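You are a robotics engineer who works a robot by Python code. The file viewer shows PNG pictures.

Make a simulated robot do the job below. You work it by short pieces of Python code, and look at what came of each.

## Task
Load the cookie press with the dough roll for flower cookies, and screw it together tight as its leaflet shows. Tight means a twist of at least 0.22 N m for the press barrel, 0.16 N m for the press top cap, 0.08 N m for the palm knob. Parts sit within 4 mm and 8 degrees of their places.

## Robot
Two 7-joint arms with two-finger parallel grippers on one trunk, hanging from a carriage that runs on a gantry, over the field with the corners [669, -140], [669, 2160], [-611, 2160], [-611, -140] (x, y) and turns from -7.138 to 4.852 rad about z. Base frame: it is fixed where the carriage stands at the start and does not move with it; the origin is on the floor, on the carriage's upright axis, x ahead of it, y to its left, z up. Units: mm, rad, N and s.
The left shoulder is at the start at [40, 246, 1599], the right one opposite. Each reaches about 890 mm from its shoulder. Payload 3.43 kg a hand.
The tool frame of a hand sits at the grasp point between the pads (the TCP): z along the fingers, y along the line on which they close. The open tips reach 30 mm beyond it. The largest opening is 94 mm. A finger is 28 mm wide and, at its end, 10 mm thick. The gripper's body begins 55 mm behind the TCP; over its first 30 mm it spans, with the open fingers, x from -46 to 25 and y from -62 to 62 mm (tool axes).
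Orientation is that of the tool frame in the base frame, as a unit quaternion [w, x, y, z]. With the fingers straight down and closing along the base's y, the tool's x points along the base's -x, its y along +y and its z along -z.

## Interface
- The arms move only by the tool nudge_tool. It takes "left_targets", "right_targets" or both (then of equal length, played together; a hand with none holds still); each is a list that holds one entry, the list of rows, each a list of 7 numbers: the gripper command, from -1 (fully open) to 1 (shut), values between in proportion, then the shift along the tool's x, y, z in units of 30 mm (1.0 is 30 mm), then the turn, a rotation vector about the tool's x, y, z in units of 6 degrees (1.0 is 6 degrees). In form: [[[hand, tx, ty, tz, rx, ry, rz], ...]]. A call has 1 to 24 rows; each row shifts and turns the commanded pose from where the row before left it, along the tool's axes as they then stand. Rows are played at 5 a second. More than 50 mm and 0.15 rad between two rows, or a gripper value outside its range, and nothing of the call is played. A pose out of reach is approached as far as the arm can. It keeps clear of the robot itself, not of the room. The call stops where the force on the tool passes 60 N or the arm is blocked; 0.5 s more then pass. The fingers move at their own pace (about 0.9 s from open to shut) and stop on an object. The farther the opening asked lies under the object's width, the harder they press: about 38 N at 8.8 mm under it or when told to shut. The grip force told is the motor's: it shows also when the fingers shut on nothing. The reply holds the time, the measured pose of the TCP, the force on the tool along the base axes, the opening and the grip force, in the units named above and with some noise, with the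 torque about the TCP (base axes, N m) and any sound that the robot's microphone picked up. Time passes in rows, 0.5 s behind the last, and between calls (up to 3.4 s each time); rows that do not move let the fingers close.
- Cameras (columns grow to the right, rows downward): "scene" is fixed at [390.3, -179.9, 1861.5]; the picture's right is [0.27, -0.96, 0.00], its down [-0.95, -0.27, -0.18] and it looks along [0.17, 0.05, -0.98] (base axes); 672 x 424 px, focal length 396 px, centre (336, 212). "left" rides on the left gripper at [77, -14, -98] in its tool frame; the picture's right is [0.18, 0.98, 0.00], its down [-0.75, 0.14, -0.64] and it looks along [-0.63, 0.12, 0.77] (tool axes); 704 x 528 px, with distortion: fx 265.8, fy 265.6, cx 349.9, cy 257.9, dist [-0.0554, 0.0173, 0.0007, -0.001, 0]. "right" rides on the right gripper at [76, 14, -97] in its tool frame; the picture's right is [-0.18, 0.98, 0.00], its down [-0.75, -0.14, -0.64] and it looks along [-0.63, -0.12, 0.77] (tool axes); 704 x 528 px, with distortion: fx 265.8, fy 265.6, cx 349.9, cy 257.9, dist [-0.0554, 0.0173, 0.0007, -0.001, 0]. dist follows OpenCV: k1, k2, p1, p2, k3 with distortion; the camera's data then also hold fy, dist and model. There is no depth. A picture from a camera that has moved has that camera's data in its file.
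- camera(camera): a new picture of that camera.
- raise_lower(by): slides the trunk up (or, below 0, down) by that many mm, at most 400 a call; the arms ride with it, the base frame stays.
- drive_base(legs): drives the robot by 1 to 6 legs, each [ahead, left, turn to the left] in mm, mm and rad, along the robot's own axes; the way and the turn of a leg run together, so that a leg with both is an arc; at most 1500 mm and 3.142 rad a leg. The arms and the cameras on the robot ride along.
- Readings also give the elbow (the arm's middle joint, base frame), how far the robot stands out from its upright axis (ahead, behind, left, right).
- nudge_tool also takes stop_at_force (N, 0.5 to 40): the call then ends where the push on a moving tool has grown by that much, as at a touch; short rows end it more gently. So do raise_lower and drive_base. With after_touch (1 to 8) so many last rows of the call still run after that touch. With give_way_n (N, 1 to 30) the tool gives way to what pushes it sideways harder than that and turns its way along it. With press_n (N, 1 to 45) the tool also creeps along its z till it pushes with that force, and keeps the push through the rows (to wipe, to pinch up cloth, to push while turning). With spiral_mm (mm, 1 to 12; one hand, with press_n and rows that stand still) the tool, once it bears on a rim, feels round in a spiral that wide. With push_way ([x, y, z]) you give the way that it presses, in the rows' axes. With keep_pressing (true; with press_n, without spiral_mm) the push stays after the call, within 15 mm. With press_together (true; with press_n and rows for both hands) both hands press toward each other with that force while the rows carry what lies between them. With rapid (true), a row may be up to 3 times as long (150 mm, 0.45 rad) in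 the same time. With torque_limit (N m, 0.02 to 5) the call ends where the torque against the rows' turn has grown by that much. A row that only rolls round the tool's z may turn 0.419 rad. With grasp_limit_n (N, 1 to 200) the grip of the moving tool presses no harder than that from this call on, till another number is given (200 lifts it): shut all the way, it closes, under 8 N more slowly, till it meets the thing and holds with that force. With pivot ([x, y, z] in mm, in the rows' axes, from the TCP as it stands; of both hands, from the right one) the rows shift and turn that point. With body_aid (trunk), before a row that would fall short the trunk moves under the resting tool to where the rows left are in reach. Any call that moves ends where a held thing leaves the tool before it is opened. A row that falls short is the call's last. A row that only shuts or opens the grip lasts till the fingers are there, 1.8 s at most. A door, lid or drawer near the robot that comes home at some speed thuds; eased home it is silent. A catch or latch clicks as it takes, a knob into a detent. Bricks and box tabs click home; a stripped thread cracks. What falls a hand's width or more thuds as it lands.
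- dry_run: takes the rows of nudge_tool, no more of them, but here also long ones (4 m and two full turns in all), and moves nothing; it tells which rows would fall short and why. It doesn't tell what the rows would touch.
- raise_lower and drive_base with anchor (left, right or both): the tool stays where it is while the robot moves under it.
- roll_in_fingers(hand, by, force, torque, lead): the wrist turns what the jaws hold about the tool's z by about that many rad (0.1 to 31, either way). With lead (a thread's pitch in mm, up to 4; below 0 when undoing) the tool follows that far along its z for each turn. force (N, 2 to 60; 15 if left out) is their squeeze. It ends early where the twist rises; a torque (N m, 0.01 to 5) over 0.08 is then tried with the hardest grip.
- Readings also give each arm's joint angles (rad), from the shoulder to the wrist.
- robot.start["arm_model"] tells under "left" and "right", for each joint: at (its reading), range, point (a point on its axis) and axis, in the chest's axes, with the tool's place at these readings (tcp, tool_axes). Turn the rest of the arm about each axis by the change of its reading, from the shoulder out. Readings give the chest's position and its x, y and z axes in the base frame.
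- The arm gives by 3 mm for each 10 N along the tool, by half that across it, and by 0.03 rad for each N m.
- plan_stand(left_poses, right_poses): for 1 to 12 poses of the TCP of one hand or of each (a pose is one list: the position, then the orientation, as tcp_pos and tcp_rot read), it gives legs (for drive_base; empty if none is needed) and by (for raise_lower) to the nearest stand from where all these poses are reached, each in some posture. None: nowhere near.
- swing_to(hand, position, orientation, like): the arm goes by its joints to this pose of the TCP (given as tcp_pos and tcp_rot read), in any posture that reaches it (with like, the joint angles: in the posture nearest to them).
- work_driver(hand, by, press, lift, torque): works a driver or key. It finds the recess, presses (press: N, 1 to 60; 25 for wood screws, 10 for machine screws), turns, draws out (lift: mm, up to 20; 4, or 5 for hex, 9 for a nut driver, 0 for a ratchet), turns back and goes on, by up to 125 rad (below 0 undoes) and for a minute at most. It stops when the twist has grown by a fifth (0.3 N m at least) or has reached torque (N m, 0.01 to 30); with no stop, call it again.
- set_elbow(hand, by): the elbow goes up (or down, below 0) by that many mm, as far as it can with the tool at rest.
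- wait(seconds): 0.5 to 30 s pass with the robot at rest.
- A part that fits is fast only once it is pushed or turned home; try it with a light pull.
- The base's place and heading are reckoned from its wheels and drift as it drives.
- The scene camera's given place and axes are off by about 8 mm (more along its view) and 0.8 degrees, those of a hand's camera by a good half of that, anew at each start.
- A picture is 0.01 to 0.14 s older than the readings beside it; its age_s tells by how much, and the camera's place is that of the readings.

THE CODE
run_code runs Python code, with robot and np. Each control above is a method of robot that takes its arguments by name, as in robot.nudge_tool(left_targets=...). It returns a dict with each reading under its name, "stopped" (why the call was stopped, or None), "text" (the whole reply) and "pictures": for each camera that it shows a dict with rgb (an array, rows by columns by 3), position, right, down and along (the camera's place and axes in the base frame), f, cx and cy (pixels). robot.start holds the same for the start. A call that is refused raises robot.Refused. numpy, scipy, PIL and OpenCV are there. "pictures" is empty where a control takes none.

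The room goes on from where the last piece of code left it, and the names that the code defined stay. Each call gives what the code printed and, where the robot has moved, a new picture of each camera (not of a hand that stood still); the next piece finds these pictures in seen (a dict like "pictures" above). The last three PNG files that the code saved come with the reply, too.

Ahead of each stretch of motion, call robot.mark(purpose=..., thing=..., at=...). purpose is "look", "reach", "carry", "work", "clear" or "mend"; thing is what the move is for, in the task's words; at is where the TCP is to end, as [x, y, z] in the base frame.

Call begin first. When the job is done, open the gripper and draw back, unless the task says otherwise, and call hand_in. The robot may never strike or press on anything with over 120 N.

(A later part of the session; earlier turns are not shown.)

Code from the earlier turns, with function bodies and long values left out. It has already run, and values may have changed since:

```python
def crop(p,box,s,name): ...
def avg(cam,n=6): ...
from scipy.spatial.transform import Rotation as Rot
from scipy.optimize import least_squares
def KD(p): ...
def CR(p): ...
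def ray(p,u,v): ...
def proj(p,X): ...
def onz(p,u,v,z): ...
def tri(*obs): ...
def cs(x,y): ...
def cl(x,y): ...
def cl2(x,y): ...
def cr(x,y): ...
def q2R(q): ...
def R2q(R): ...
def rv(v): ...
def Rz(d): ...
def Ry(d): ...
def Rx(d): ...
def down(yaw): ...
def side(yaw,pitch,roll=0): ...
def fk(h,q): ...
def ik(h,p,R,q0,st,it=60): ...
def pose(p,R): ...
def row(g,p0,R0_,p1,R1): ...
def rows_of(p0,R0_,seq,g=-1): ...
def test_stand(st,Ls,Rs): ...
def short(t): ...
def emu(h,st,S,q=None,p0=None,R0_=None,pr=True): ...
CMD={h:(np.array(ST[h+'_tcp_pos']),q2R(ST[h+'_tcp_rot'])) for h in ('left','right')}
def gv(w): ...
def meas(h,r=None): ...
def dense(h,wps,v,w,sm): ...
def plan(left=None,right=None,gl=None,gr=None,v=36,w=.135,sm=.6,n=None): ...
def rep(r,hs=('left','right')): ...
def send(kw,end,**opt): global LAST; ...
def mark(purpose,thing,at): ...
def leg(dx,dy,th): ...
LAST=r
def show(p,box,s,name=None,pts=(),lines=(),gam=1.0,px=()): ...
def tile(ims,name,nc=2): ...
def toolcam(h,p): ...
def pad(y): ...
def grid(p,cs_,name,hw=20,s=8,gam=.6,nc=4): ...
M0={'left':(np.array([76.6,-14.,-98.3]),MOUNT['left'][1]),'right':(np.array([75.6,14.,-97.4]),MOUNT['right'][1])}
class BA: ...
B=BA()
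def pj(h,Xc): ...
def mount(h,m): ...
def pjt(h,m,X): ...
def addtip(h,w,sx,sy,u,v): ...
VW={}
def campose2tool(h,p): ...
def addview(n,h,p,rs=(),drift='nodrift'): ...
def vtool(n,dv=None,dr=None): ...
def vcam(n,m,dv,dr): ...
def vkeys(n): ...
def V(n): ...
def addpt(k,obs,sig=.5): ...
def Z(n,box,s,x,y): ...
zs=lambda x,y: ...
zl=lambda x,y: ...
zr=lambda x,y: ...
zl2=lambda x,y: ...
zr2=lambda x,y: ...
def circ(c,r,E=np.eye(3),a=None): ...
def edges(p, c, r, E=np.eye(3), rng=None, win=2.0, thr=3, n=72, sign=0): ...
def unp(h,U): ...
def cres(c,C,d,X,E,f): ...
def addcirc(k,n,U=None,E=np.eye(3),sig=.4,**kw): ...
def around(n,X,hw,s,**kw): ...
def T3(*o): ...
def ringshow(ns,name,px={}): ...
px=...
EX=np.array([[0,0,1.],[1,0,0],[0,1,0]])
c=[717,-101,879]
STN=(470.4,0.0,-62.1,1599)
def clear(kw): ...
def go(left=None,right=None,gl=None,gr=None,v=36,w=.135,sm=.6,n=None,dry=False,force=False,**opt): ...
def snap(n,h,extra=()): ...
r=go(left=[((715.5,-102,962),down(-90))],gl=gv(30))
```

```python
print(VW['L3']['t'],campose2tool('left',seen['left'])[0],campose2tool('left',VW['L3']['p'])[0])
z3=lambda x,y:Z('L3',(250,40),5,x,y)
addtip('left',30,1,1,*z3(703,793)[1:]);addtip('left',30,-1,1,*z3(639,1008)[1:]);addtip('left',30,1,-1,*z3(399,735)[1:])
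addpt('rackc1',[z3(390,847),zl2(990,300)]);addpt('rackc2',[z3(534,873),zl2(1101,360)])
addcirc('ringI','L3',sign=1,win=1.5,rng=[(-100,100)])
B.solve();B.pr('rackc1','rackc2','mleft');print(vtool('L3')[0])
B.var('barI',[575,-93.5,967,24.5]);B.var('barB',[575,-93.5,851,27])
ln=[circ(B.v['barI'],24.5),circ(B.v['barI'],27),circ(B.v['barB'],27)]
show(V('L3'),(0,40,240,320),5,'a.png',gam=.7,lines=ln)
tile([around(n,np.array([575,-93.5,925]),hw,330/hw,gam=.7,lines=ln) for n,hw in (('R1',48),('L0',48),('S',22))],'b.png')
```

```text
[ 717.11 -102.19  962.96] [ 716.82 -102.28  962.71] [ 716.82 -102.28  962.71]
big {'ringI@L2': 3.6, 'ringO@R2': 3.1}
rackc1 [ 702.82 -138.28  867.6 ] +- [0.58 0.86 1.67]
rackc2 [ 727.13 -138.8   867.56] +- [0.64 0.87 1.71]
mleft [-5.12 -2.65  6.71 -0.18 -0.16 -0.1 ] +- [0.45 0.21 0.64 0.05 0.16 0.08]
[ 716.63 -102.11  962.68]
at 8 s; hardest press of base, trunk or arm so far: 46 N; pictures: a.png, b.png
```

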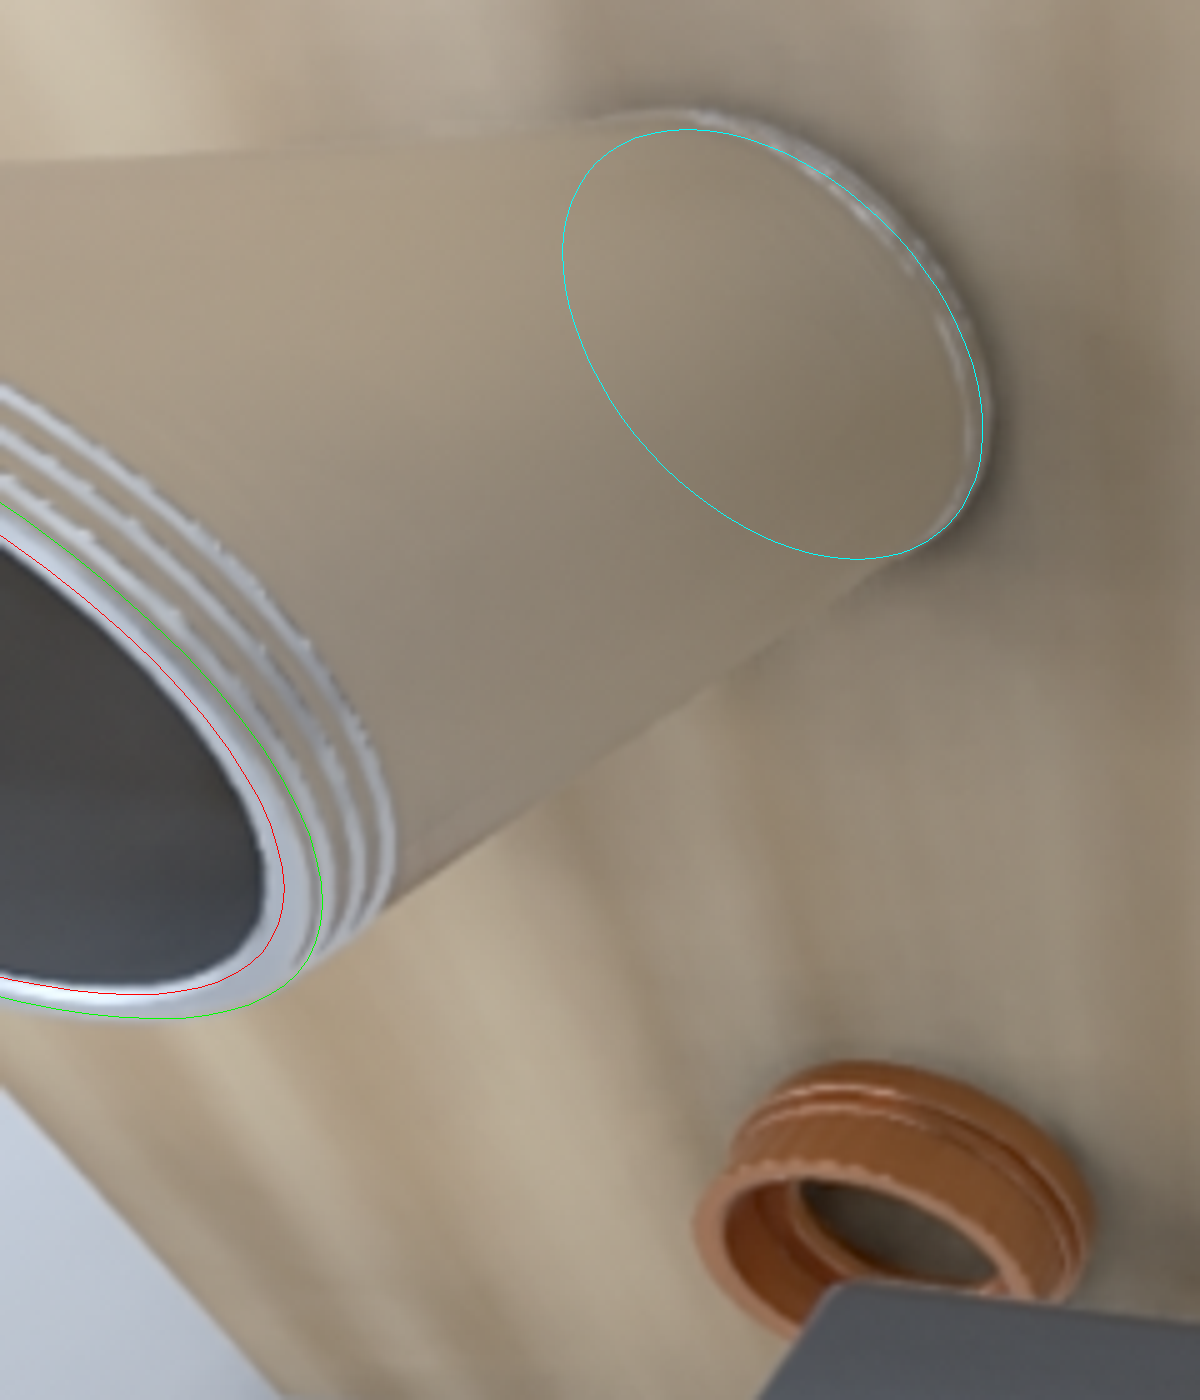

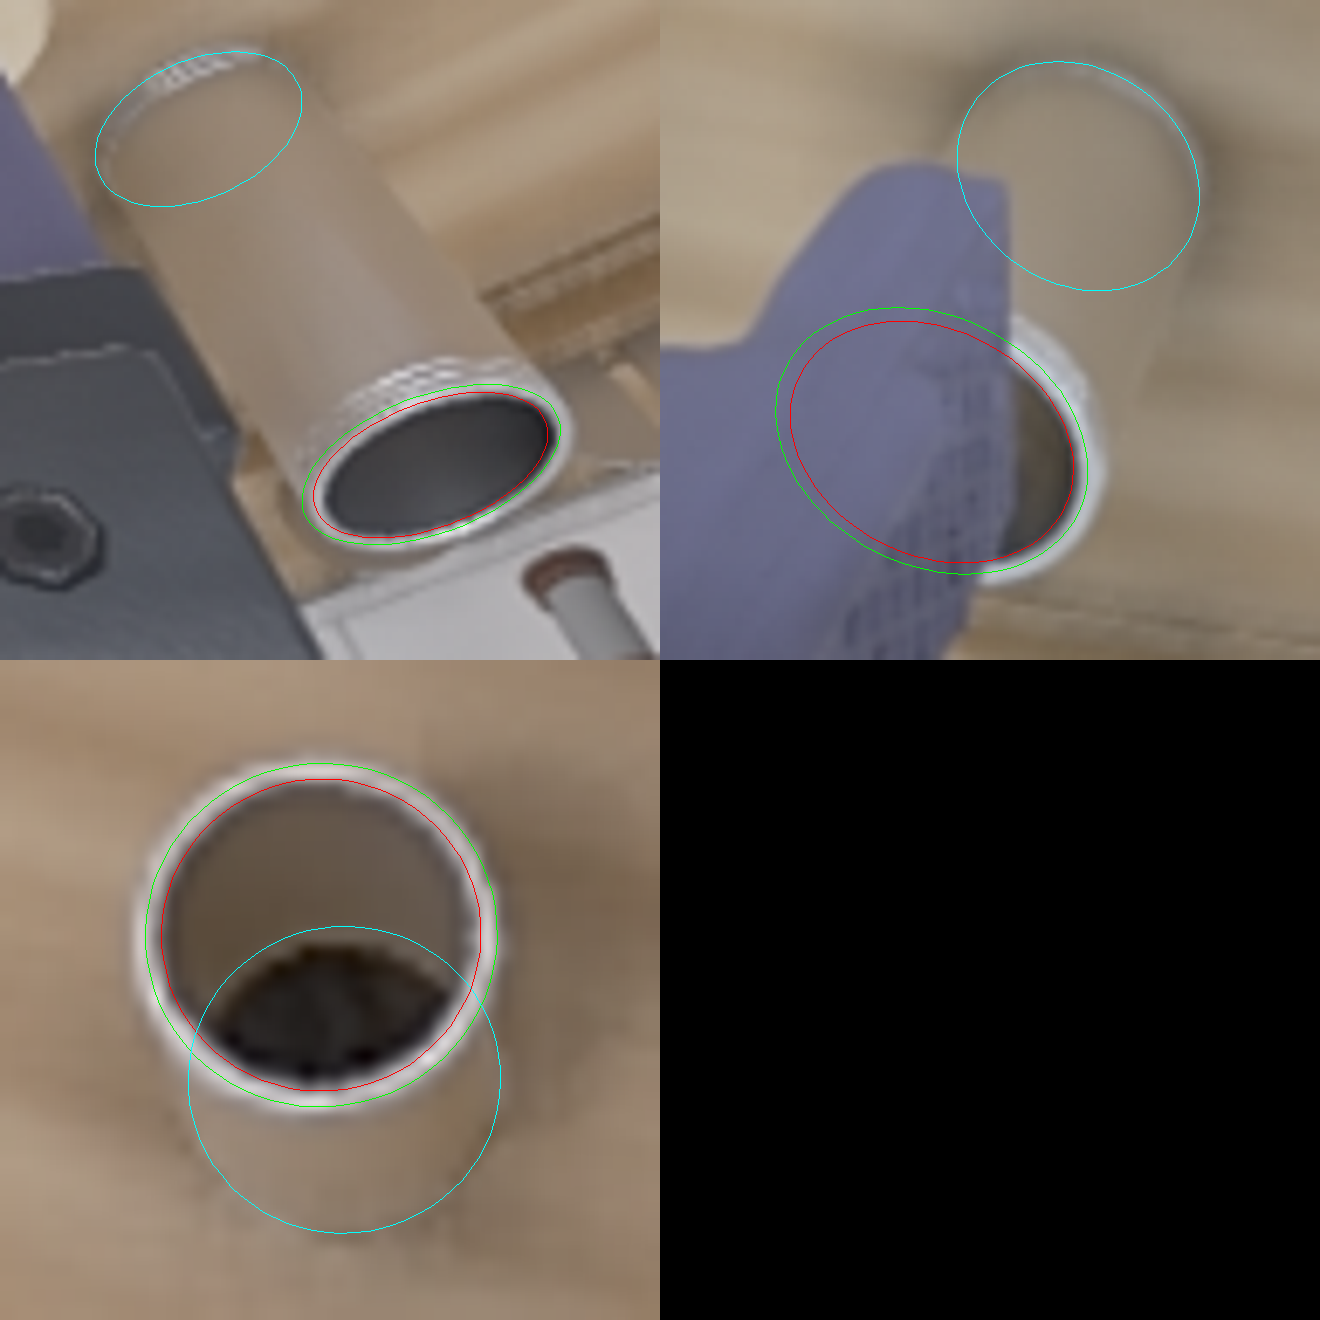

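```python
B.v.pop('barB')
for it in range(2):
    for n in ('L3','R1','S'): addcirc('barI',n,sign=1,win=5 if n=='L3' else 2)
    B.solve()
B.pr('barI')
def blend(h,n,f=.6):
    t,R=vtool(n);p,Rc=CMD[h];CMD[h]=(p+f*(t-p),rv(f*Rot.from_matrix(R@Rc.T).as_rotvec())@Rc);print('blend',t-p,np.degrees(Rot.from_matrix(R@Rc.T).as_rotvec()))
def grip(h,g,n=3,**opt):
    return send({h+'_targets':[[[float(g),0,0,0,0,0,0]]*n]},{h:(CMD[h],g)},**opt)
def onplane(p,u,v,X,nrm):
    o,d=ray(p,u,v);return o+d*((np.array(X)-o)@nrm)/(d@nrm)
print(onz(V('L3'),*z3(507,780)[1:],908))
blend('left','L3')
mark('reach','flower disc',(715.3,-102,924))
go(left=[((715.3,-102,924),down(-90))],gl=gv(18),v=15)
grip('left',1,grasp_limit_n=15)
snap('L4','left')
show(V('L4'),(270,110,430,300),6,'a.png',gam=.7,lines=[circ([715.3,-102,881],27,EX)])
```

```text
big {'ringI@L2': 3.6, 'ringO@R2': 3.1}
big {'ringI@L2': 3.6, 'ringO@R2': 3.1}
barI [575.26 -92.5  967.93  24.12] +- [0.68 0.61 0.93 0.15]
[ 715.1  -103.34  908.  ]
blend [ 1.16 -0.02  0.78] [ 0.05 -0.2   0.31]
 pred left [-0.47  0.2  -0.39  1.66  0.01 -1.16 -0.06] elbow [ 698.  216. 1287.] wall gap 223 leaflet gap 80
t 9.3 stopped: None {"left joints allow a turn about the tool's z of": [5.236, -1.222], 'hardest press of base, trunk or arm so far': '46 N', 'stops so far': 1}
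left [ 716.1 -102.9  923.7] err [ 0.8 -0.9 -0.3] [-0.16  0.32 -0.16] F [-0.4, -0.1, 0.5] M [-0.02, 0.02, 0.0] open 17.9 0.0 
   q [-0.466, 0.197, -0.377, 1.662, -0.005, -1.157, -0.061] elbow [697.4, 214.5, 1283.2]
t 10.9 stopped: None {'left_mean force': [-0.15, 0.29, 0.26], 'right_mean force': [-0.19, -0.14, 0.16], "left joints allow a turn about the tool's z of": [5.236, -1.222], 'hardest press of base, trunk or arm so far': '46 N', 'stops so far': 1}
left [ 715.4 -102.   922.9] err [ 0.1  0.  -1.1] [-0.08  0.41 -0.16] F [-0.1, 0.8, -0.2] M [0.03, 0.02, -0.03] open 0.6 33.7 
   q [-0.466, 0.195, -0.375, 1.663, -0.007, -1.159, -0.061] elbow [693.8, 214.6, 1289.4]
at 11 s; hardest press of base, trunk or arm so far: 46 N; pictures: scene, left, a.png
```

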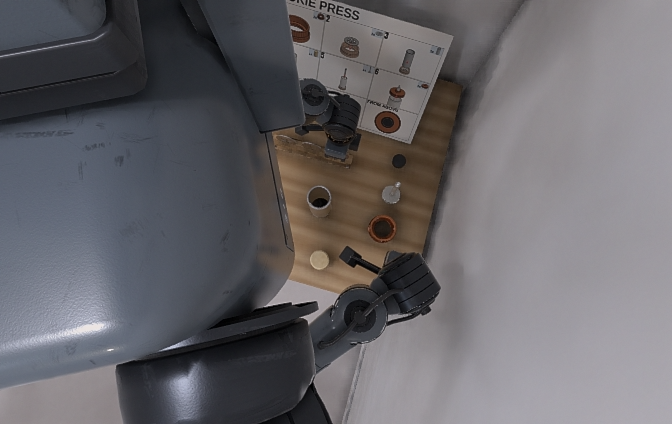

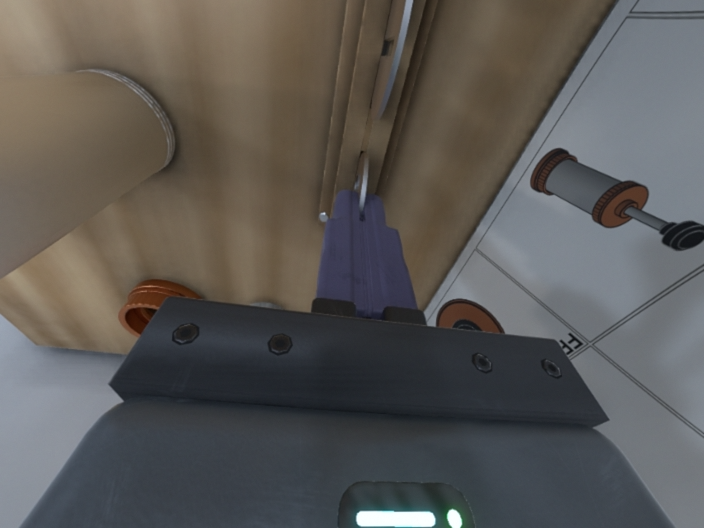

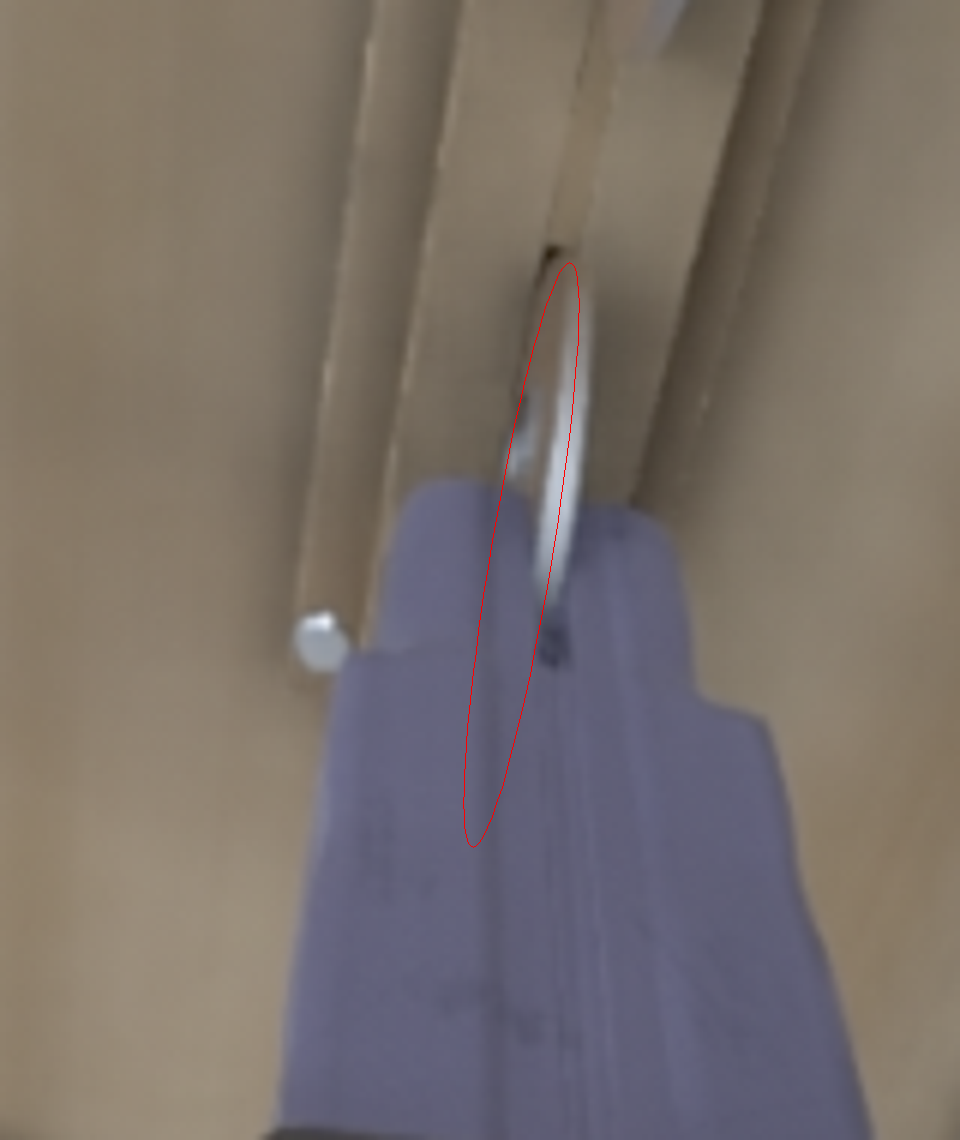

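```python
DC=np.array([568,-235,1045.]);RLh=side(-110,0,-90);RRh=down(-110)
HL=DC-RLh[:,2]*42.5
mark('carry','flower disc',HL)
go(left=[((715.3,-102,960),down(-90))],v=14,stop_at_force=8)
args=dict(left=[((712,-104,985),down(-90)),((675,-135,1025),side(-95,55,-25)),(HL,RLh)],right=[(DC+[0,0,62],RRh)])
go(dry=True,**args)
if not LAST['stopped']: go(**args)
```

```text
pred left [-0.51  0.22 -0.38  1.8   0.01 -1.25 -0.06] elbow [ 698.  230. 1294.] wall gap 223 leaflet gap 82
t 12.8 stopped: None {"left joints allow a turn about the tool's z of": [5.411, -1.571], 'hardest press of base, trunk or arm so far': '46 N', 'stops so far': 1}
left [ 716.1 -101.1  958.7] err [ 0.8  0.9 -1.3] [ 0.    0.32 -0.16] F [0.1, -1.2, -0.5] M [0.01, -0.03, 0.01] open 0.6 34.0 
   q [-0.511, 0.215, -0.367, 1.798, -0.01, -1.244, -0.059] elbow [698.9, 230.3, 1293.6]
 pred left [-0.55 -0.06 -0.01  1.33 -0.99  0.45  0.89] elbow [ 617.  203. 1295.] wall gap 224 leaflet gap 102
 pred right [-0.14  0.21 -0.85  2.    0.15 -1.75  1.56] elbow [ 218. -148. 1263.] wall gap 51 leaflet gap 298
19 every row is in reach
 pred left [-0.55 -0.06 -0.01  1.33 -0.99  0.45  0.89] elbow [ 617.  203. 1295.] wall gap 224 leaflet gap 102
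 pred right [-0.14  0.21 -0.85  2.    0.15 -1.75  1.56] elbow [ 218. -148. 1263.] wall gap 51 leaflet gap 298
t 14.5 stopped: stopped in row 8 (left hand): the held thing left the tool; the commanded pose is now the measured one {"left joints allow a turn about the tool's z of": [4.014, -0.524], "right joints allow a turn about the tool's z of": [2.269, -4.014], 'hardest press of base, trunk or arm so far': '46 N', 'stops so far': 1, 'stopped in row 8 (left hand)': 'the held thing left the tool; the commanded pose is now the measured one'}
left [ 675.  -134.5 1021.2] err [0. 0. 0.] [0. 0. 0.] F [0.2, 0.9, -0.1] M [0.03, 0.02, -0.02] open 0.2 22.7 
   q [-0.81, 0.035, -0.147, 1.986, -0.255, -0.632, 0.178] elbow [606.5, 278.7, 1341.0]
right [ 478.4 -259.4 1110.6] err [0. 0. 0.] [0. 0. 0.] F [-0.4, -0.4, -0.1] M [0.02, 0.0, 0.0] open 75.0 0.0 
   q [-0.389, 0.283, -0.581, 2.187, 0.113, -1.712, 1.162] elbow [153.9, -98.5, 1284.0]
at 15 s; hardest press of base, trunk or arm so far: 46 N; pictures: scene, right, left
```

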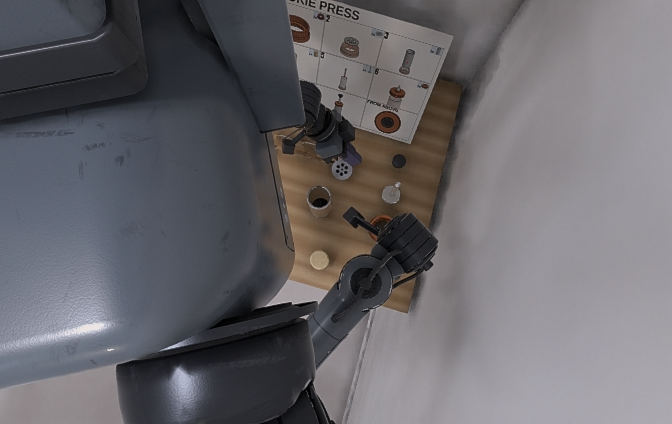

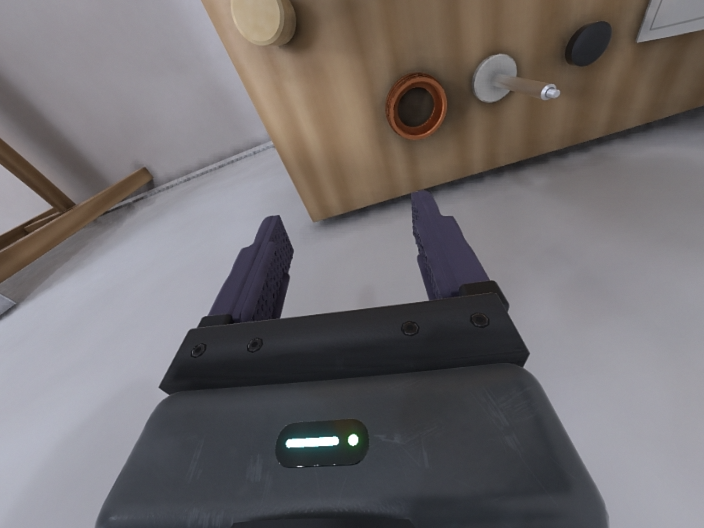

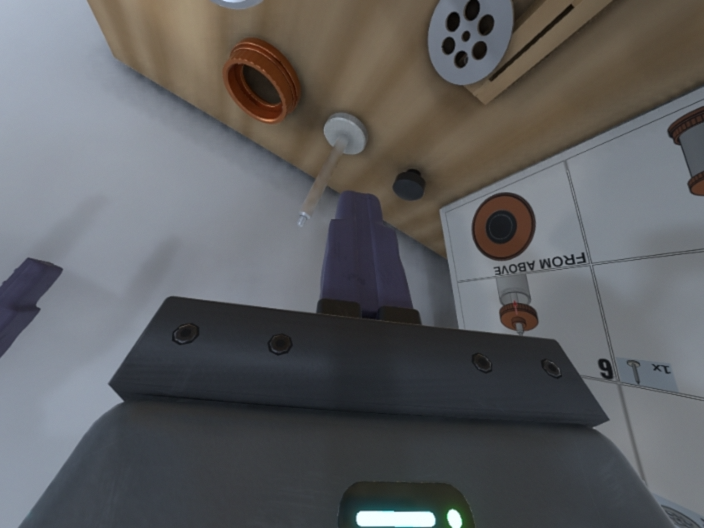

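```python
print(LAST['text'])
r=robot.wait(seconds=0.5);print(r['text']);r0=LAST;LAST=r
snap('L5','left',[r0]);snap('R5','right',[r0]);addview('S5','scene',avg('scene'))
show(V('L5'),(380,0,620,140),6,'a.png',gam=.7);show(V('S5'),(290,120,420,250),8,'b.png',gam=.7)
```

```text
time: 14.5
left_tcp_pos: [675.0, -134.5, 1021.2]
left_tcp_rot: [0.134, 0.547, 0.783, -0.264]
left_ft_force: [0.2, 0.9, -0.1]
left_moment: [0.03, 0.02, -0.02]
left_opening: 0.2
left_grasp_force: 22.7
left_joint angles: [-0.81, 0.035, -0.147, 1.986, -0.255, -0.632, 0.178]
left_elbow: [606.5, 278.7, 1341.0]
right_tcp_pos: [478.4, -259.4, 1110.6]
right_tcp_rot: [-0.002, 0.758, 0.653, 0.004]
right_ft_force: [-0.4, -0.4, -0.1]
right_moment: [0.02, 0.0, 0.0]
right_opening: 75.0
right_grasp_force: 0.0
right_joint angles: [-0.389, 0.283, -0.581, 2.187, 0.113, -1.712, 1.162]
right_elbow: [153.9, -98.5, 1284.0]
left joints allow a turn about the tool's z of: [4.014, -0.524]
right joints allow a turn about the tool's z of: [2.269, -4.014]
trunk travel left (down, up): [-752.0, 29.0]
robot x, y, heading: [470.4, -1.1, -1.085]
stands out: [287.0, 255.0, 309.0, 398.0]
chest position: [471.5, 0.8, 1600.6]
chest axes: [[0.4672, -0.8842, 0.0001], [0.8842, 0.4672, 0.0001], [-0.0002, 0.0, 1.0]]
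hardest press of base, trunk or arm so far: 46 N
stops so far: 1
stopped in row 8 (left hand): the held thing left the tool; the commanded pose is now the measured one
time: 15.1
left_tcp_pos: [674.6, -134.4, 1021.1]
left_tcp_rot: [0.134, 0.547, 0.783, -0.264]
left_ft_force: [0.4, 1.0, 0.6]
left_mean force: [0.22, -0.06, 0.04]
left_moment: [0.02, 0.02, -0.05]
left_opening: 0.2
left_grasp_force: 22.2
left_joint angles: [-0.81, 0.035, -0.147, 1.986, -0.257, -0.634, 0.178]
left_elbow: [606.5, 278.7, 1341.0]
right_tcp_pos: [478.0, -259.5, 1110.6]
right_tcp_rot: [-0.002, 0.758, 0.653, 0.004]
right_ft_force: [0.2, 0.1, 1.0]
right_mean force: [0.27, -0.24, 0.15]
right_moment: [-0.02, -0.02, -0.01]
right_opening: 75.0
right_grasp_force: 0.1
right_joint angles: [-0.393, 0.281, -0.578, 2.187, 0.113, -1.712, 1.159]
right_elbow: [157.2, -95.3, 1283.8]
trunk travel left (down, up): [-752.0, 29.0]
robot x, y, heading: [470.4, -1.0, -1.083]
stands out: [287.0, 255.0, 309.0, 398.0]
chest position: [471.4, 0.9, 1600.6]
chest axes: [[0.4672, -0.8842, 0.0], [0.8842, 0.4672, 0.0], [0.0, 0.0, 1.0]]
hardest press of base, trunk or arm so far: 46 N
stops so far: 1
at 15 s; hardest press of base, trunk or arm so far: 46 N; pictures: scene, a.png, b.png
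```

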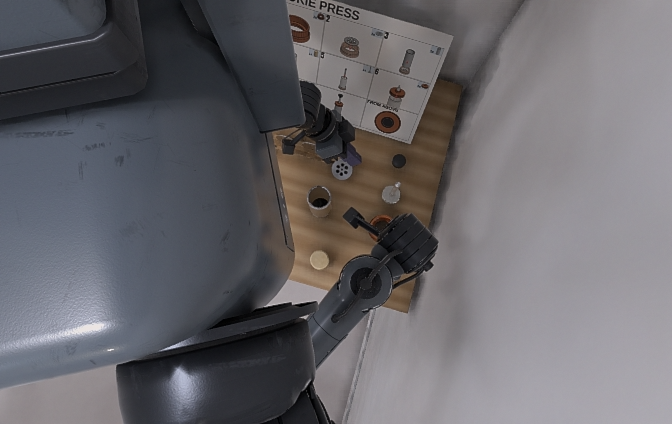

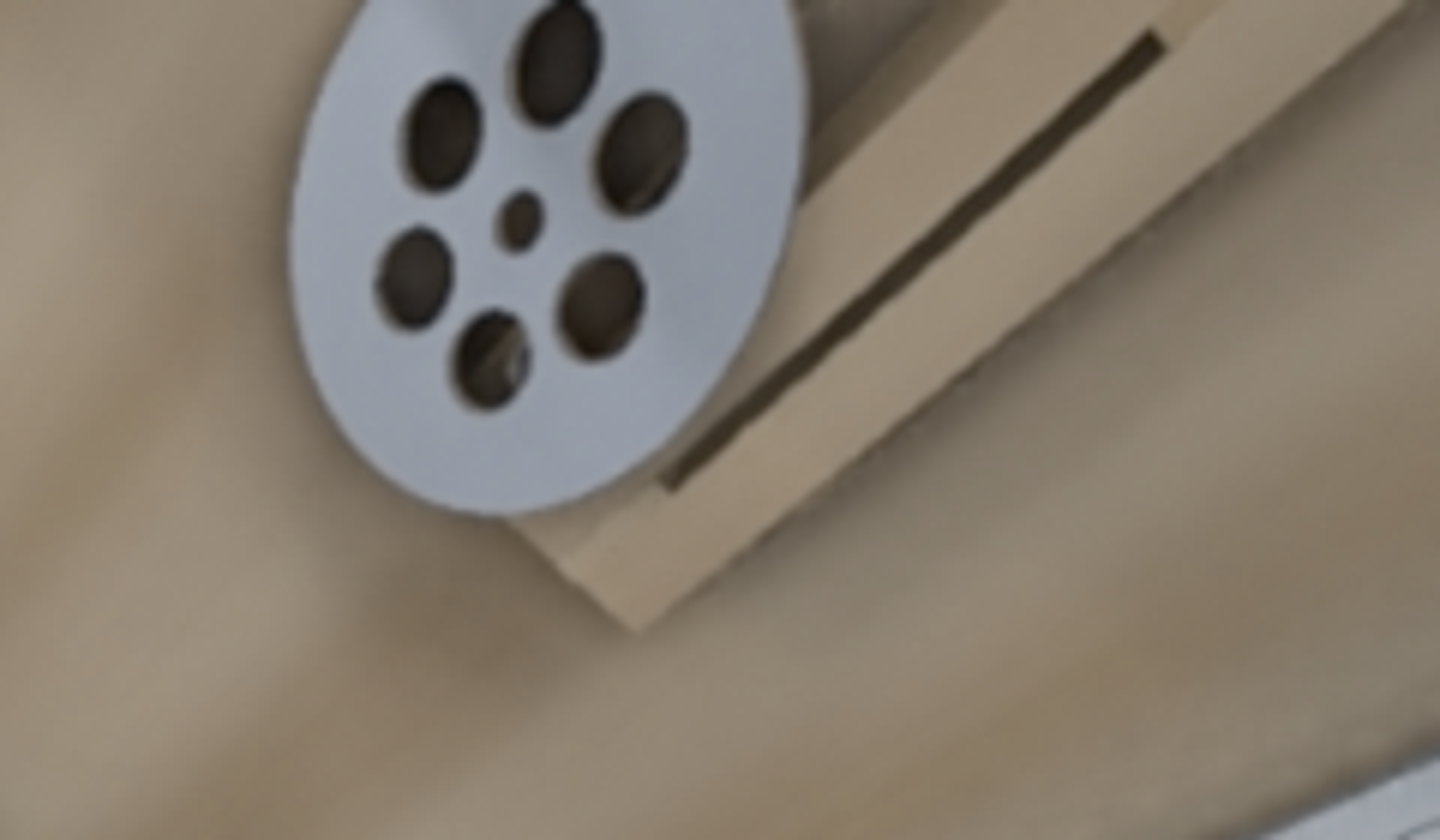

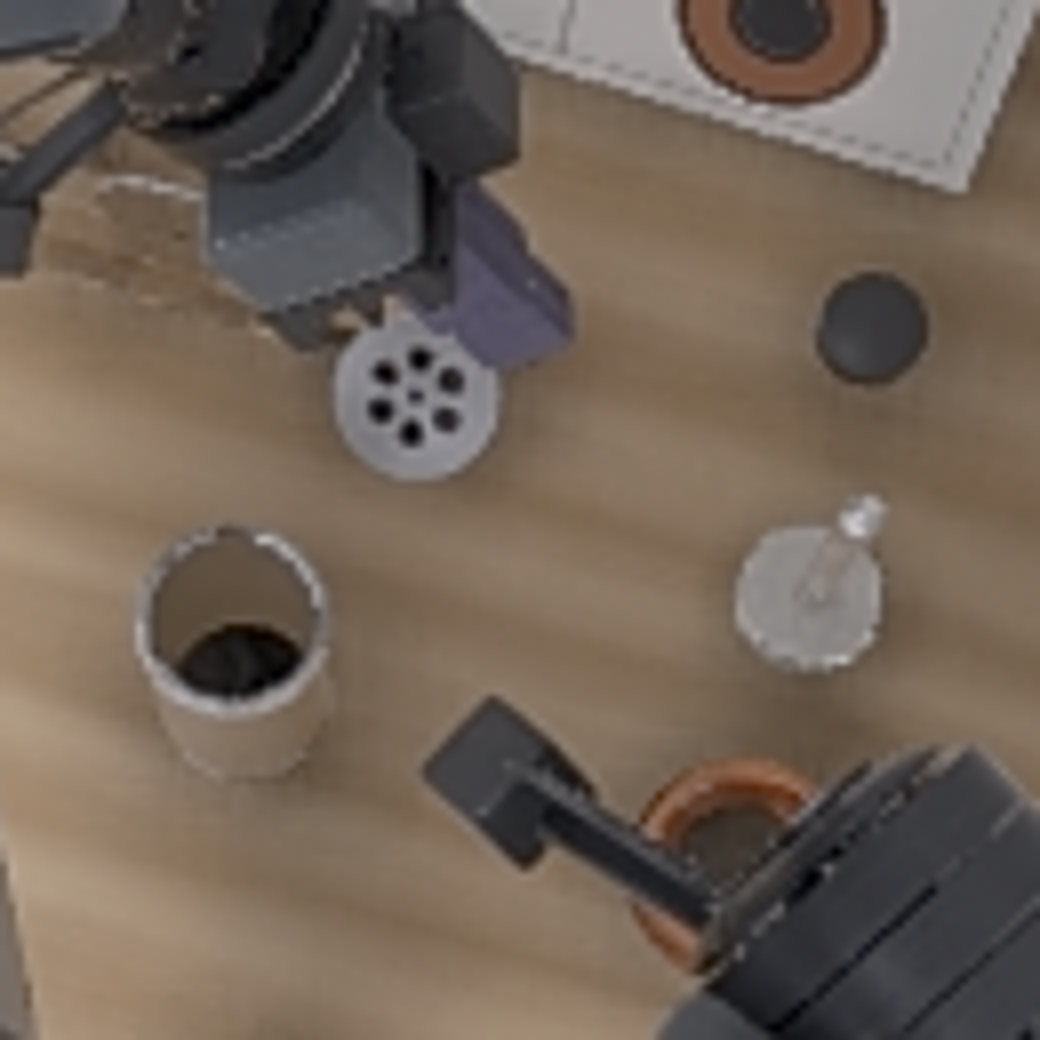

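```python
z5=lambda x,y:Z('L5',(380,0),6,x,y);zs5=lambda x,y:Z('S5',(290,120),8,x,y)
addpt('rackc2',[z5(637,633)])
for n in ('L5','R5'):
    addcirc('ringI',n,sign=1,win=2);addcirc('ringO',n,sign=-1,win=1.5)
addcirc('barI','L5',sign=1,win=3)
B.solve();B.pr('mleft','mright','ringI','rackc1','rackc2','tcorner')
HL5=[(557,62),(641,153),(601,306),(489,360),(414,278),(442,134)];HS5=[(385,374),(420,358),(451,380),(446,419),(411,434),(380,410)]
print(T3(z5(519,222),zs5(416,396)))
for a,b in zip(HL5,HS5): print(T3(z5(*a),zs5(*b)))
def discE(x): return rv(np.radians([x[3],x[4],0]))
def holes(x): return np.r_[[x[:3]],circ(x[:3],x[6],discE(x),np.radians(x[5]-60*np.arange(6)))]
oL=np.array([z5(*a)[1:] for a in [(519,222)]+HL5]);oS=np.array([zs5(*a)[1:] for a in [(416,396)]+HS5[-1:]+HS5[:-1]])
pL=V('L5');pS=V('S5')
for sh in (0,1):
    oS=np.array([zs5(*a)[1:] for a in [(416,396)]+HS5[-sh:]+HS5[:-sh]][:7])
    s=least_squares(lambda x:np.r_[(proj(pL,holes(x))-oL).ravel(),(proj(pS,holes(x))-oS).ravel()],[690,-125,862,0,-25,90,13.]);print(sh,s.x,s.cost)
```

```text
few barI L5
big {'ringI@L2': 3.6, 'ringO@R2': 3.2, 'ringI@R2': 3.0, 'ringI@L5': 3.1, 'ringI@R5': 3.6, 'ringO@R5': 3.6}
mleft [-5.14 -2.66  6.89 -0.18 -0.19 -0.12] +- [0.37 0.2  0.56 0.05 0.12 0.08]
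mright [ 8.29  2.57 -6.44 -0.16 -0.05 -0.02] +- [0.43 0.21 0.6  0.05 0.12 0.07]
ringI [ 562.76 -261.15  874.72   28.19] +- [0.36 0.63 0.82 0.08]
rackc1 [ 703.06 -138.53  866.99] +- [0.5  0.73 1.48]
rackc2 [ 727.33 -139.15  866.89] +- [0.55 0.72 1.27]
tcorner [ 376.49 -375.48  847.95] +- [0.78 1.13 1.32]
(array([ 684.22, -119.57,  861.57]), [np.float64(0.2), np.float64(0.2)])
(array([ 680.87, -107.12,  869.02]), [np.float64(5.3), np.float64(5.3)])
(array([ 697.54, -115.8 ,  844.6 ]), [np.float64(4.2), np.float64(4.2)])
(array([ 700.45, -128.18,  841.69]), [np.float64(2.0), np.float64(2.0)])
(array([ 686.42, -131.2 ,  858.77]), [np.float64(6.1), np.float64(6.1)])
(array([ 672.56, -122.78,  874.06]), [np.float64(4.6), np.float64(4.6)])
(array([ 670.06, -110.7 ,  881.06]), [np.float64(0.7), np.float64(0.7)])
0 [ 684.46 -119.19  861.69  -34.42   11.87  114.44   12.29] 49.031777445330256
1 [ 684.38 -119.4   861.49   -1.87  -25.81  127.33   12.52] 0.23028614495363225
at 15 s; hardest press of base, trunk or arm so far: 46 N; pictures: none, as the robot has not moved
```

```python
xd=s.x.copy();ED=discE(xd);nD=ED[:,2]
U=edges(pL,xd[:3],27,ED,win=3);Q=np.array([onplane(pL,u,v,xd[:3],nD) for u,v in U]);rr=np.linalg.norm(Q-xd[:3],axis=1);print(len(rr),np.percentile(rr,[10,50,90]))
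cD=xd[:3]-1.25*nD
RG=rv(np.radians([xd[3],xd[4],0])*10/25.9)@down(-184)
PG=cD-RG[:,2]*25.3-RG[:,0]*3;print(PG,RG)
blend('left','L5',.7);blend('right','R5',.7)
RING=B.v['ringI'][:3].copy();RH=side(0,20,180)
PRE=np.array([465,RING[1],905.])
args=dict(left=[((680,-122,985),down(-125)),(PG-RG[:,2]*35,RG)],right=[((475,-255,1030),side(0,70,140)),((465,-258,950),side(0,40,170)),(PRE,RH)],gl=gv(72),gr=-1)
go(dry=True,**args)
```

```text
50 [27.07 27.25 27.39]
[ 677.6  -118.92  884.76] [[ 0.98 -0.07  0.17]
 [-0.07 -1.   -0.01]
 [ 0.17  0.   -0.98]]
blend [-0.34 -0.15  0.8 ] [ 0.01  0.08 -0.07]
blend [-0.11 -0.08  0.26] [ 0.03  0.02 -0.03]
 pred left [ 0.07  0.51 -1.24  1.58 -0.27 -1.23 -0.62] elbow [ 843.  117. 1290.] wall gap 201 leaflet gap 87
 pred right [-0.08  0.02  0.69  0.47 -1.38 -0.29  1.91] elbow [ 248. -160. 1260.] wall gap 61 leaflet gap 373
19 every row is in reach
at 15 s; hardest press of base, trunk or arm so far: 46 N; pictures: scene
```

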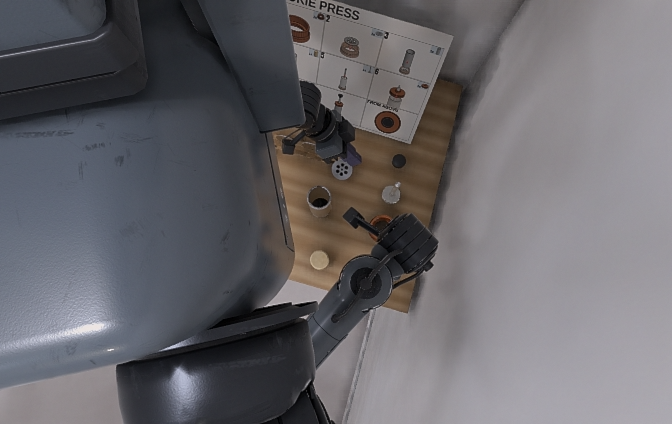

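```python
RH=side(0,21,180);HOLD=np.array([RING[0]-18,RING[1],876.]);PRE=HOLD-RH[:,2]*85
args['right'][-1]=(PRE,RH)
t=robot.dry_run(right_targets=[rows_of(*CMD['right'],args['right']+[(HOLD,RH)])])['text'];print(t)
assert 'short' not in t
mark('mend','flower disc',args['left'][-1][0])
go(grasp_limit_n=200,**args)
snap('L6','left');snap('R6','right')
around('L6',cD,80,7,name='a.png',gam=.7,lines=[circ(xd[:3],27.25,ED)],pts=[holes(xd)])
ringshow(['R6'],'b.png')
```

```text
every row is in reach
 pred left [ 0.07  0.51 -1.24  1.58 -0.27 -1.23 -0.62] elbow [ 843.  117. 1290.] wall gap 201 leaflet gap 87
 pred right [-0.11 -0.02  0.71  0.56 -1.38 -0.32  1.96] elbow [ 252. -146. 1259.] wall gap 61 leaflet gap 373
t 20.8 stopped: None {"left joints allow a turn about the tool's z of": [4.014, -3.491], "right joints allow a turn about the tool's z of": [1.047, -6.283], 'hardest press of base, trunk or arm so far': '46 N', 'stops so far': 1}
left [ 672.1 -119.6  920.2] err [ 0.56 -1.12  0.97] [ 0.04 -0.11 -0.14] F [0.6, 0.7, 0.2] M [-0.03, -0.02, 0.0] open 71.6 0.0 
   q [0.073, 0.506, -1.239, 1.587, -0.286, -1.227, -0.602] elbow [843.9, 116.0, 1286.1]
right [ 464.6 -260.4  908. ] err [-0.81  0.75  1.54] [-0.19 -0.22 -0.13] F [-0.2, -0.1, 0.3] M [0.0, 0.02, 0.02] open 93.9 0.0 
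   q [-0.194, 0.115, 0.199, 0.724, -1.223, 0.129, 2.225] elbow [214.5, -141.3, 1265.1]
at 21 s; hardest press of base, trunk or arm so far: 46 N; pictures: scene, right, left, a.png, b.png
```

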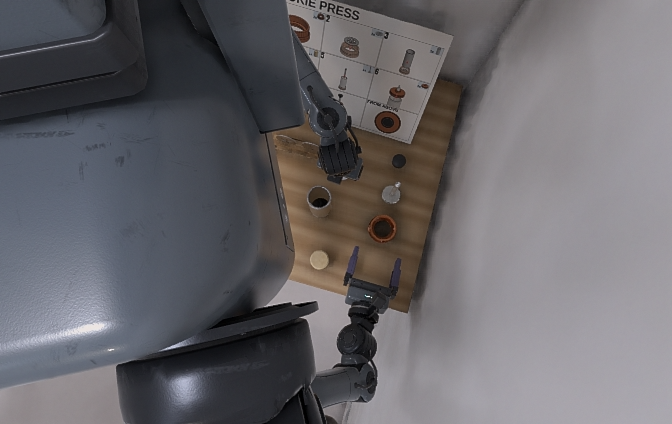

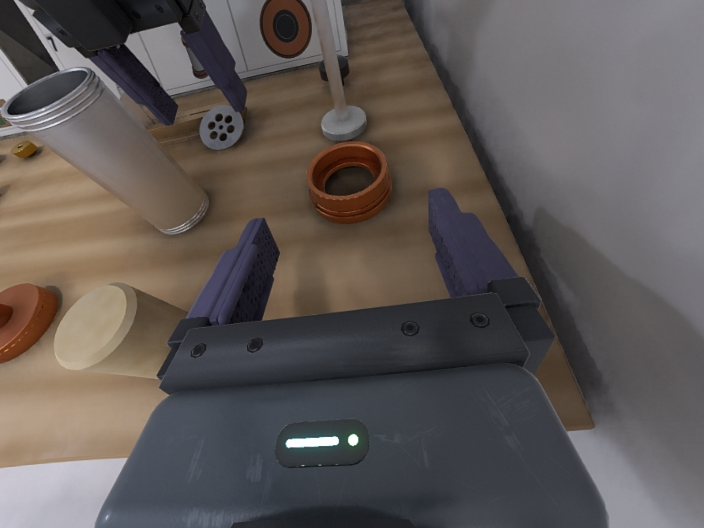

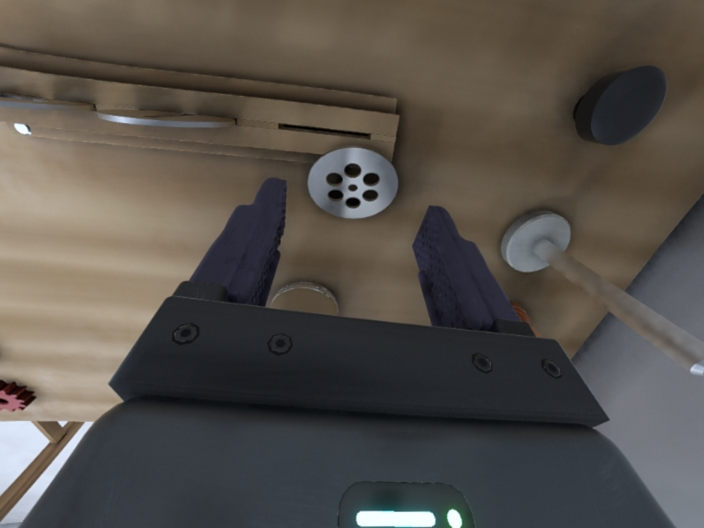

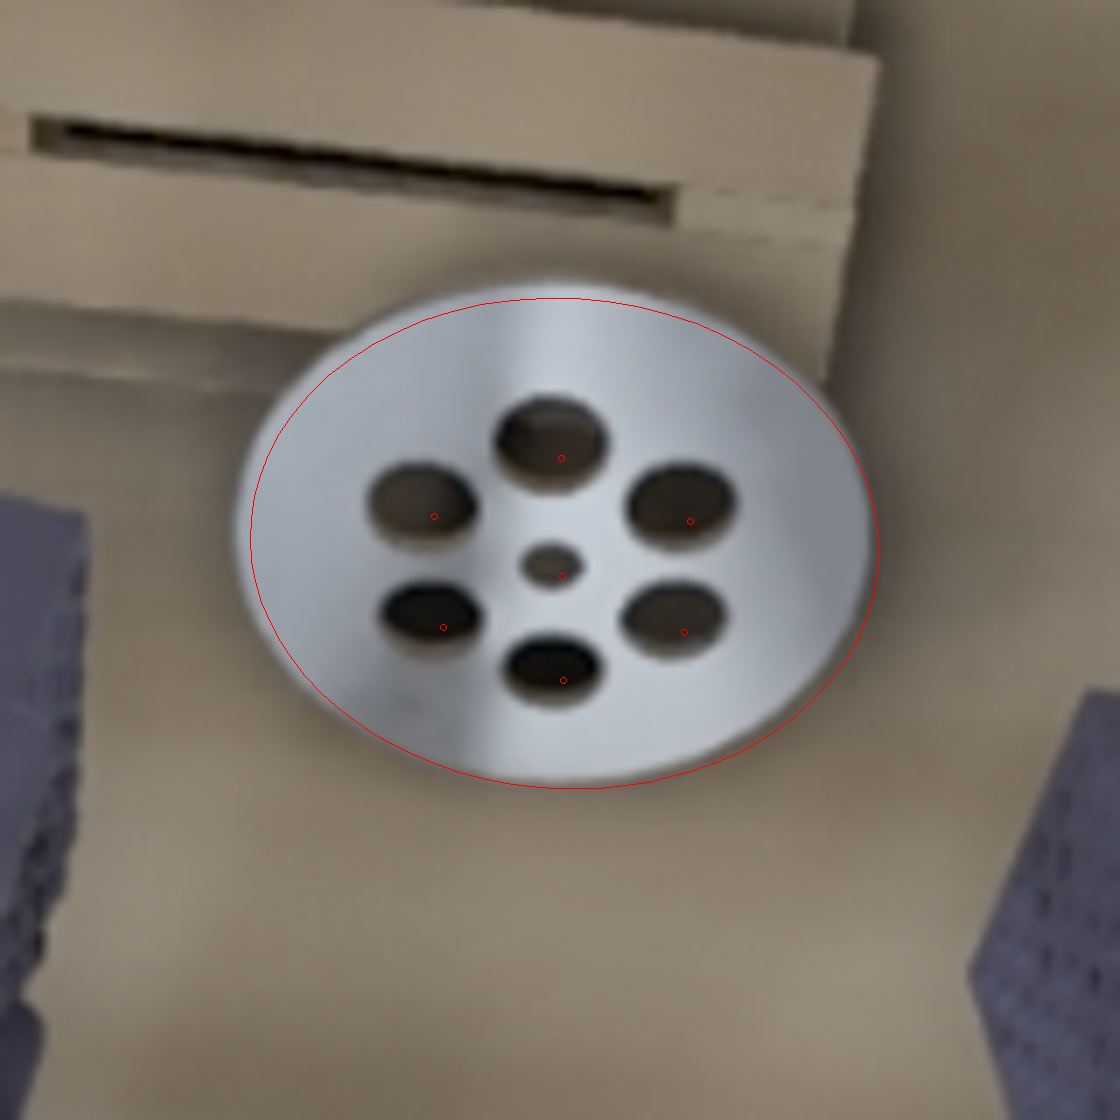

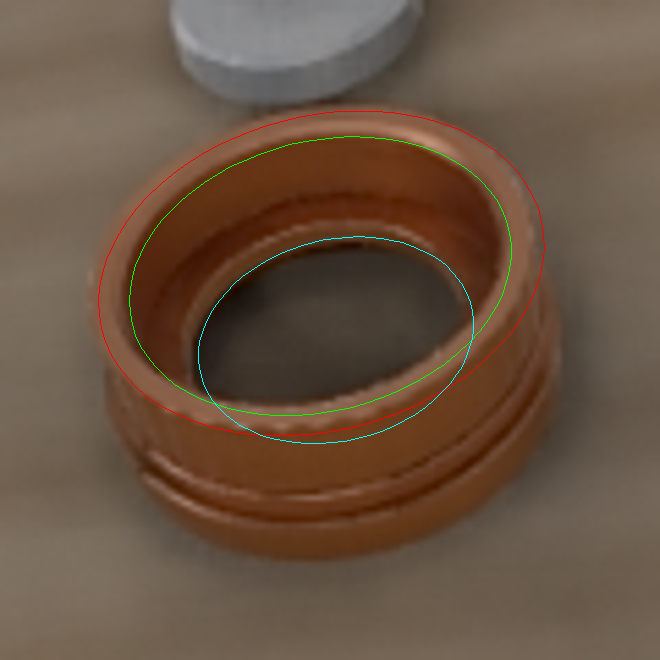

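```python
def abox(n,X,hw): 
    u,v=proj(V(n),np.array(X)[:3])[0].round().astype(int);return (u-hw,v-hw)
b6=abox('L6',cD,80);z6=lambda x,y:Z('L6',b6,7,x,y)
addpt('rackc2',[z6(880,57)]);addpt('tcorner',[('R6',594.5,429)],1.)
addpt('d0',[z5(519,222),zs5(416,396),z6(552,566)],.3)
addpt('slot1',[z5(1168,48),z6(30,115)]);addpt('slot2',[z5(672,494),z6(679,186)])
B.var('disc',list(xd[:3])+[27.25]);B.v['ringH'][2:]=[862,22]
for k in ('ringH@L2','ringH@R2'):B.f.pop(k)
for it in range(2):
    B.solve()
    for n in ('L5','L6','R6'): addcirc('disc',n,E=ED,win=2,sign=-1)
    addcirc('ringI','R6',sign=1,win=2);addcirc('ringO','R6',sign=-1,win=2);addcirc('barI','R6',sign=1,win=2)
B.solve();B.pr('mleft','mright','ringI','ringO','disc','d0','rackc2','tcorner','barI','vL6','vR6','vL5')
t,R=vtool('L6');print(t,R.T@(B.v['disc'][:3]-1.25*nD-t))
c=B.v['ringI'];ln=[circ(c,c[3]),circ([c[0],c[1],862],28.2),circ([c[0],c[1],862],22),circ([c[0],c[1],848.5],35),circ([c[0],c[1],859],35)]
around('R6',c-[0,0,10,0],55,11,name='a.png',gam=.6,lines=ln)
```

```text
big {'ringI@L2': 3.6, 'ringO@R2': 3.2, 'ringI@R2': 3.0, 'ringI@L5': 3.1, 'ringI@R5': 3.7, 'ringO@R5': 3.6}
big {'ringI@L2': 3.6, 'ringO@R2': 3.2, 'ringI@L5': 3.1, 'ringI@R5': 3.5, 'ringO@R5': 3.7, 'disc@L6': 3.8, 'disc@R6': 5.0, 'ringI@R6': 3.5, 'ringO@R6': 7.2, 'barI@R6': 9.6}
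big {'ringI@L2': 3.6, 'ringO@R2': 3.2, 'ringI@R2': 3.0, 'ringI@R5': 3.6, 'ringO@R5': 3.7, 'disc@L6': 3.7, 'disc@R6': 4.6, 'ringI@R6': 3.9, 'ringO@R6': 3.1, 'barI@R6': 8.7}
mleft [-4.79 -2.6   6.62 -0.17 -0.27 -0.1 ] +- [0.31 0.18 0.47 0.04 0.09 0.07]
mright [ 8.73  2.32 -6.71 -0.21 -0.13 -0.17] +- [0.36 0.17 0.49 0.05 0.08 0.06]
ringI [ 563.11 -260.43  875.69   28.14] +- [0.31 0.37 0.53 0.06]
ringO [ 563.22 -260.49  876.8    32.68] +- [0.3  0.37 0.53 0.07]
disc [ 684.72 -119.22  861.86   27.27] +- [0.33 0.35 0.57 0.09]
d0 [ 684.67 -119.31  861.91] +- [0.34 0.38 0.73]
rackc2 [ 727.25 -138.64  868.06] +- [0.39 0.45 0.9 ]
tcorner [ 376.12 -375.36  848.71] +- [0.58 0.82 1.11]
barI [575.03 -92.57 967.4   24.47] +- [0.45 0.43 0.5  0.1 ]
vL6 [-0.63 -0.87 -0.27 -0.06  0.   -0.02] +- [0.41 0.36 0.45 0.08 0.08 0.08]
vR6 [-0.53 -0.4   0.72 -0.19  0.12  0.06] +- [0.45 0.41 0.41 0.07 0.07 0.07]
vL5 [-0.09  0.35  0.96 -0.02  0.05 -0.02] +- [0.33 0.37 0.36 0.06 0.06 0.06]
[ 672.28 -119.84  919.48] [ 2.42 -1.51 60.1 ]
at 21 s; hardest press of base, trunk or arm so far: 46 N; pictures: a.png
```

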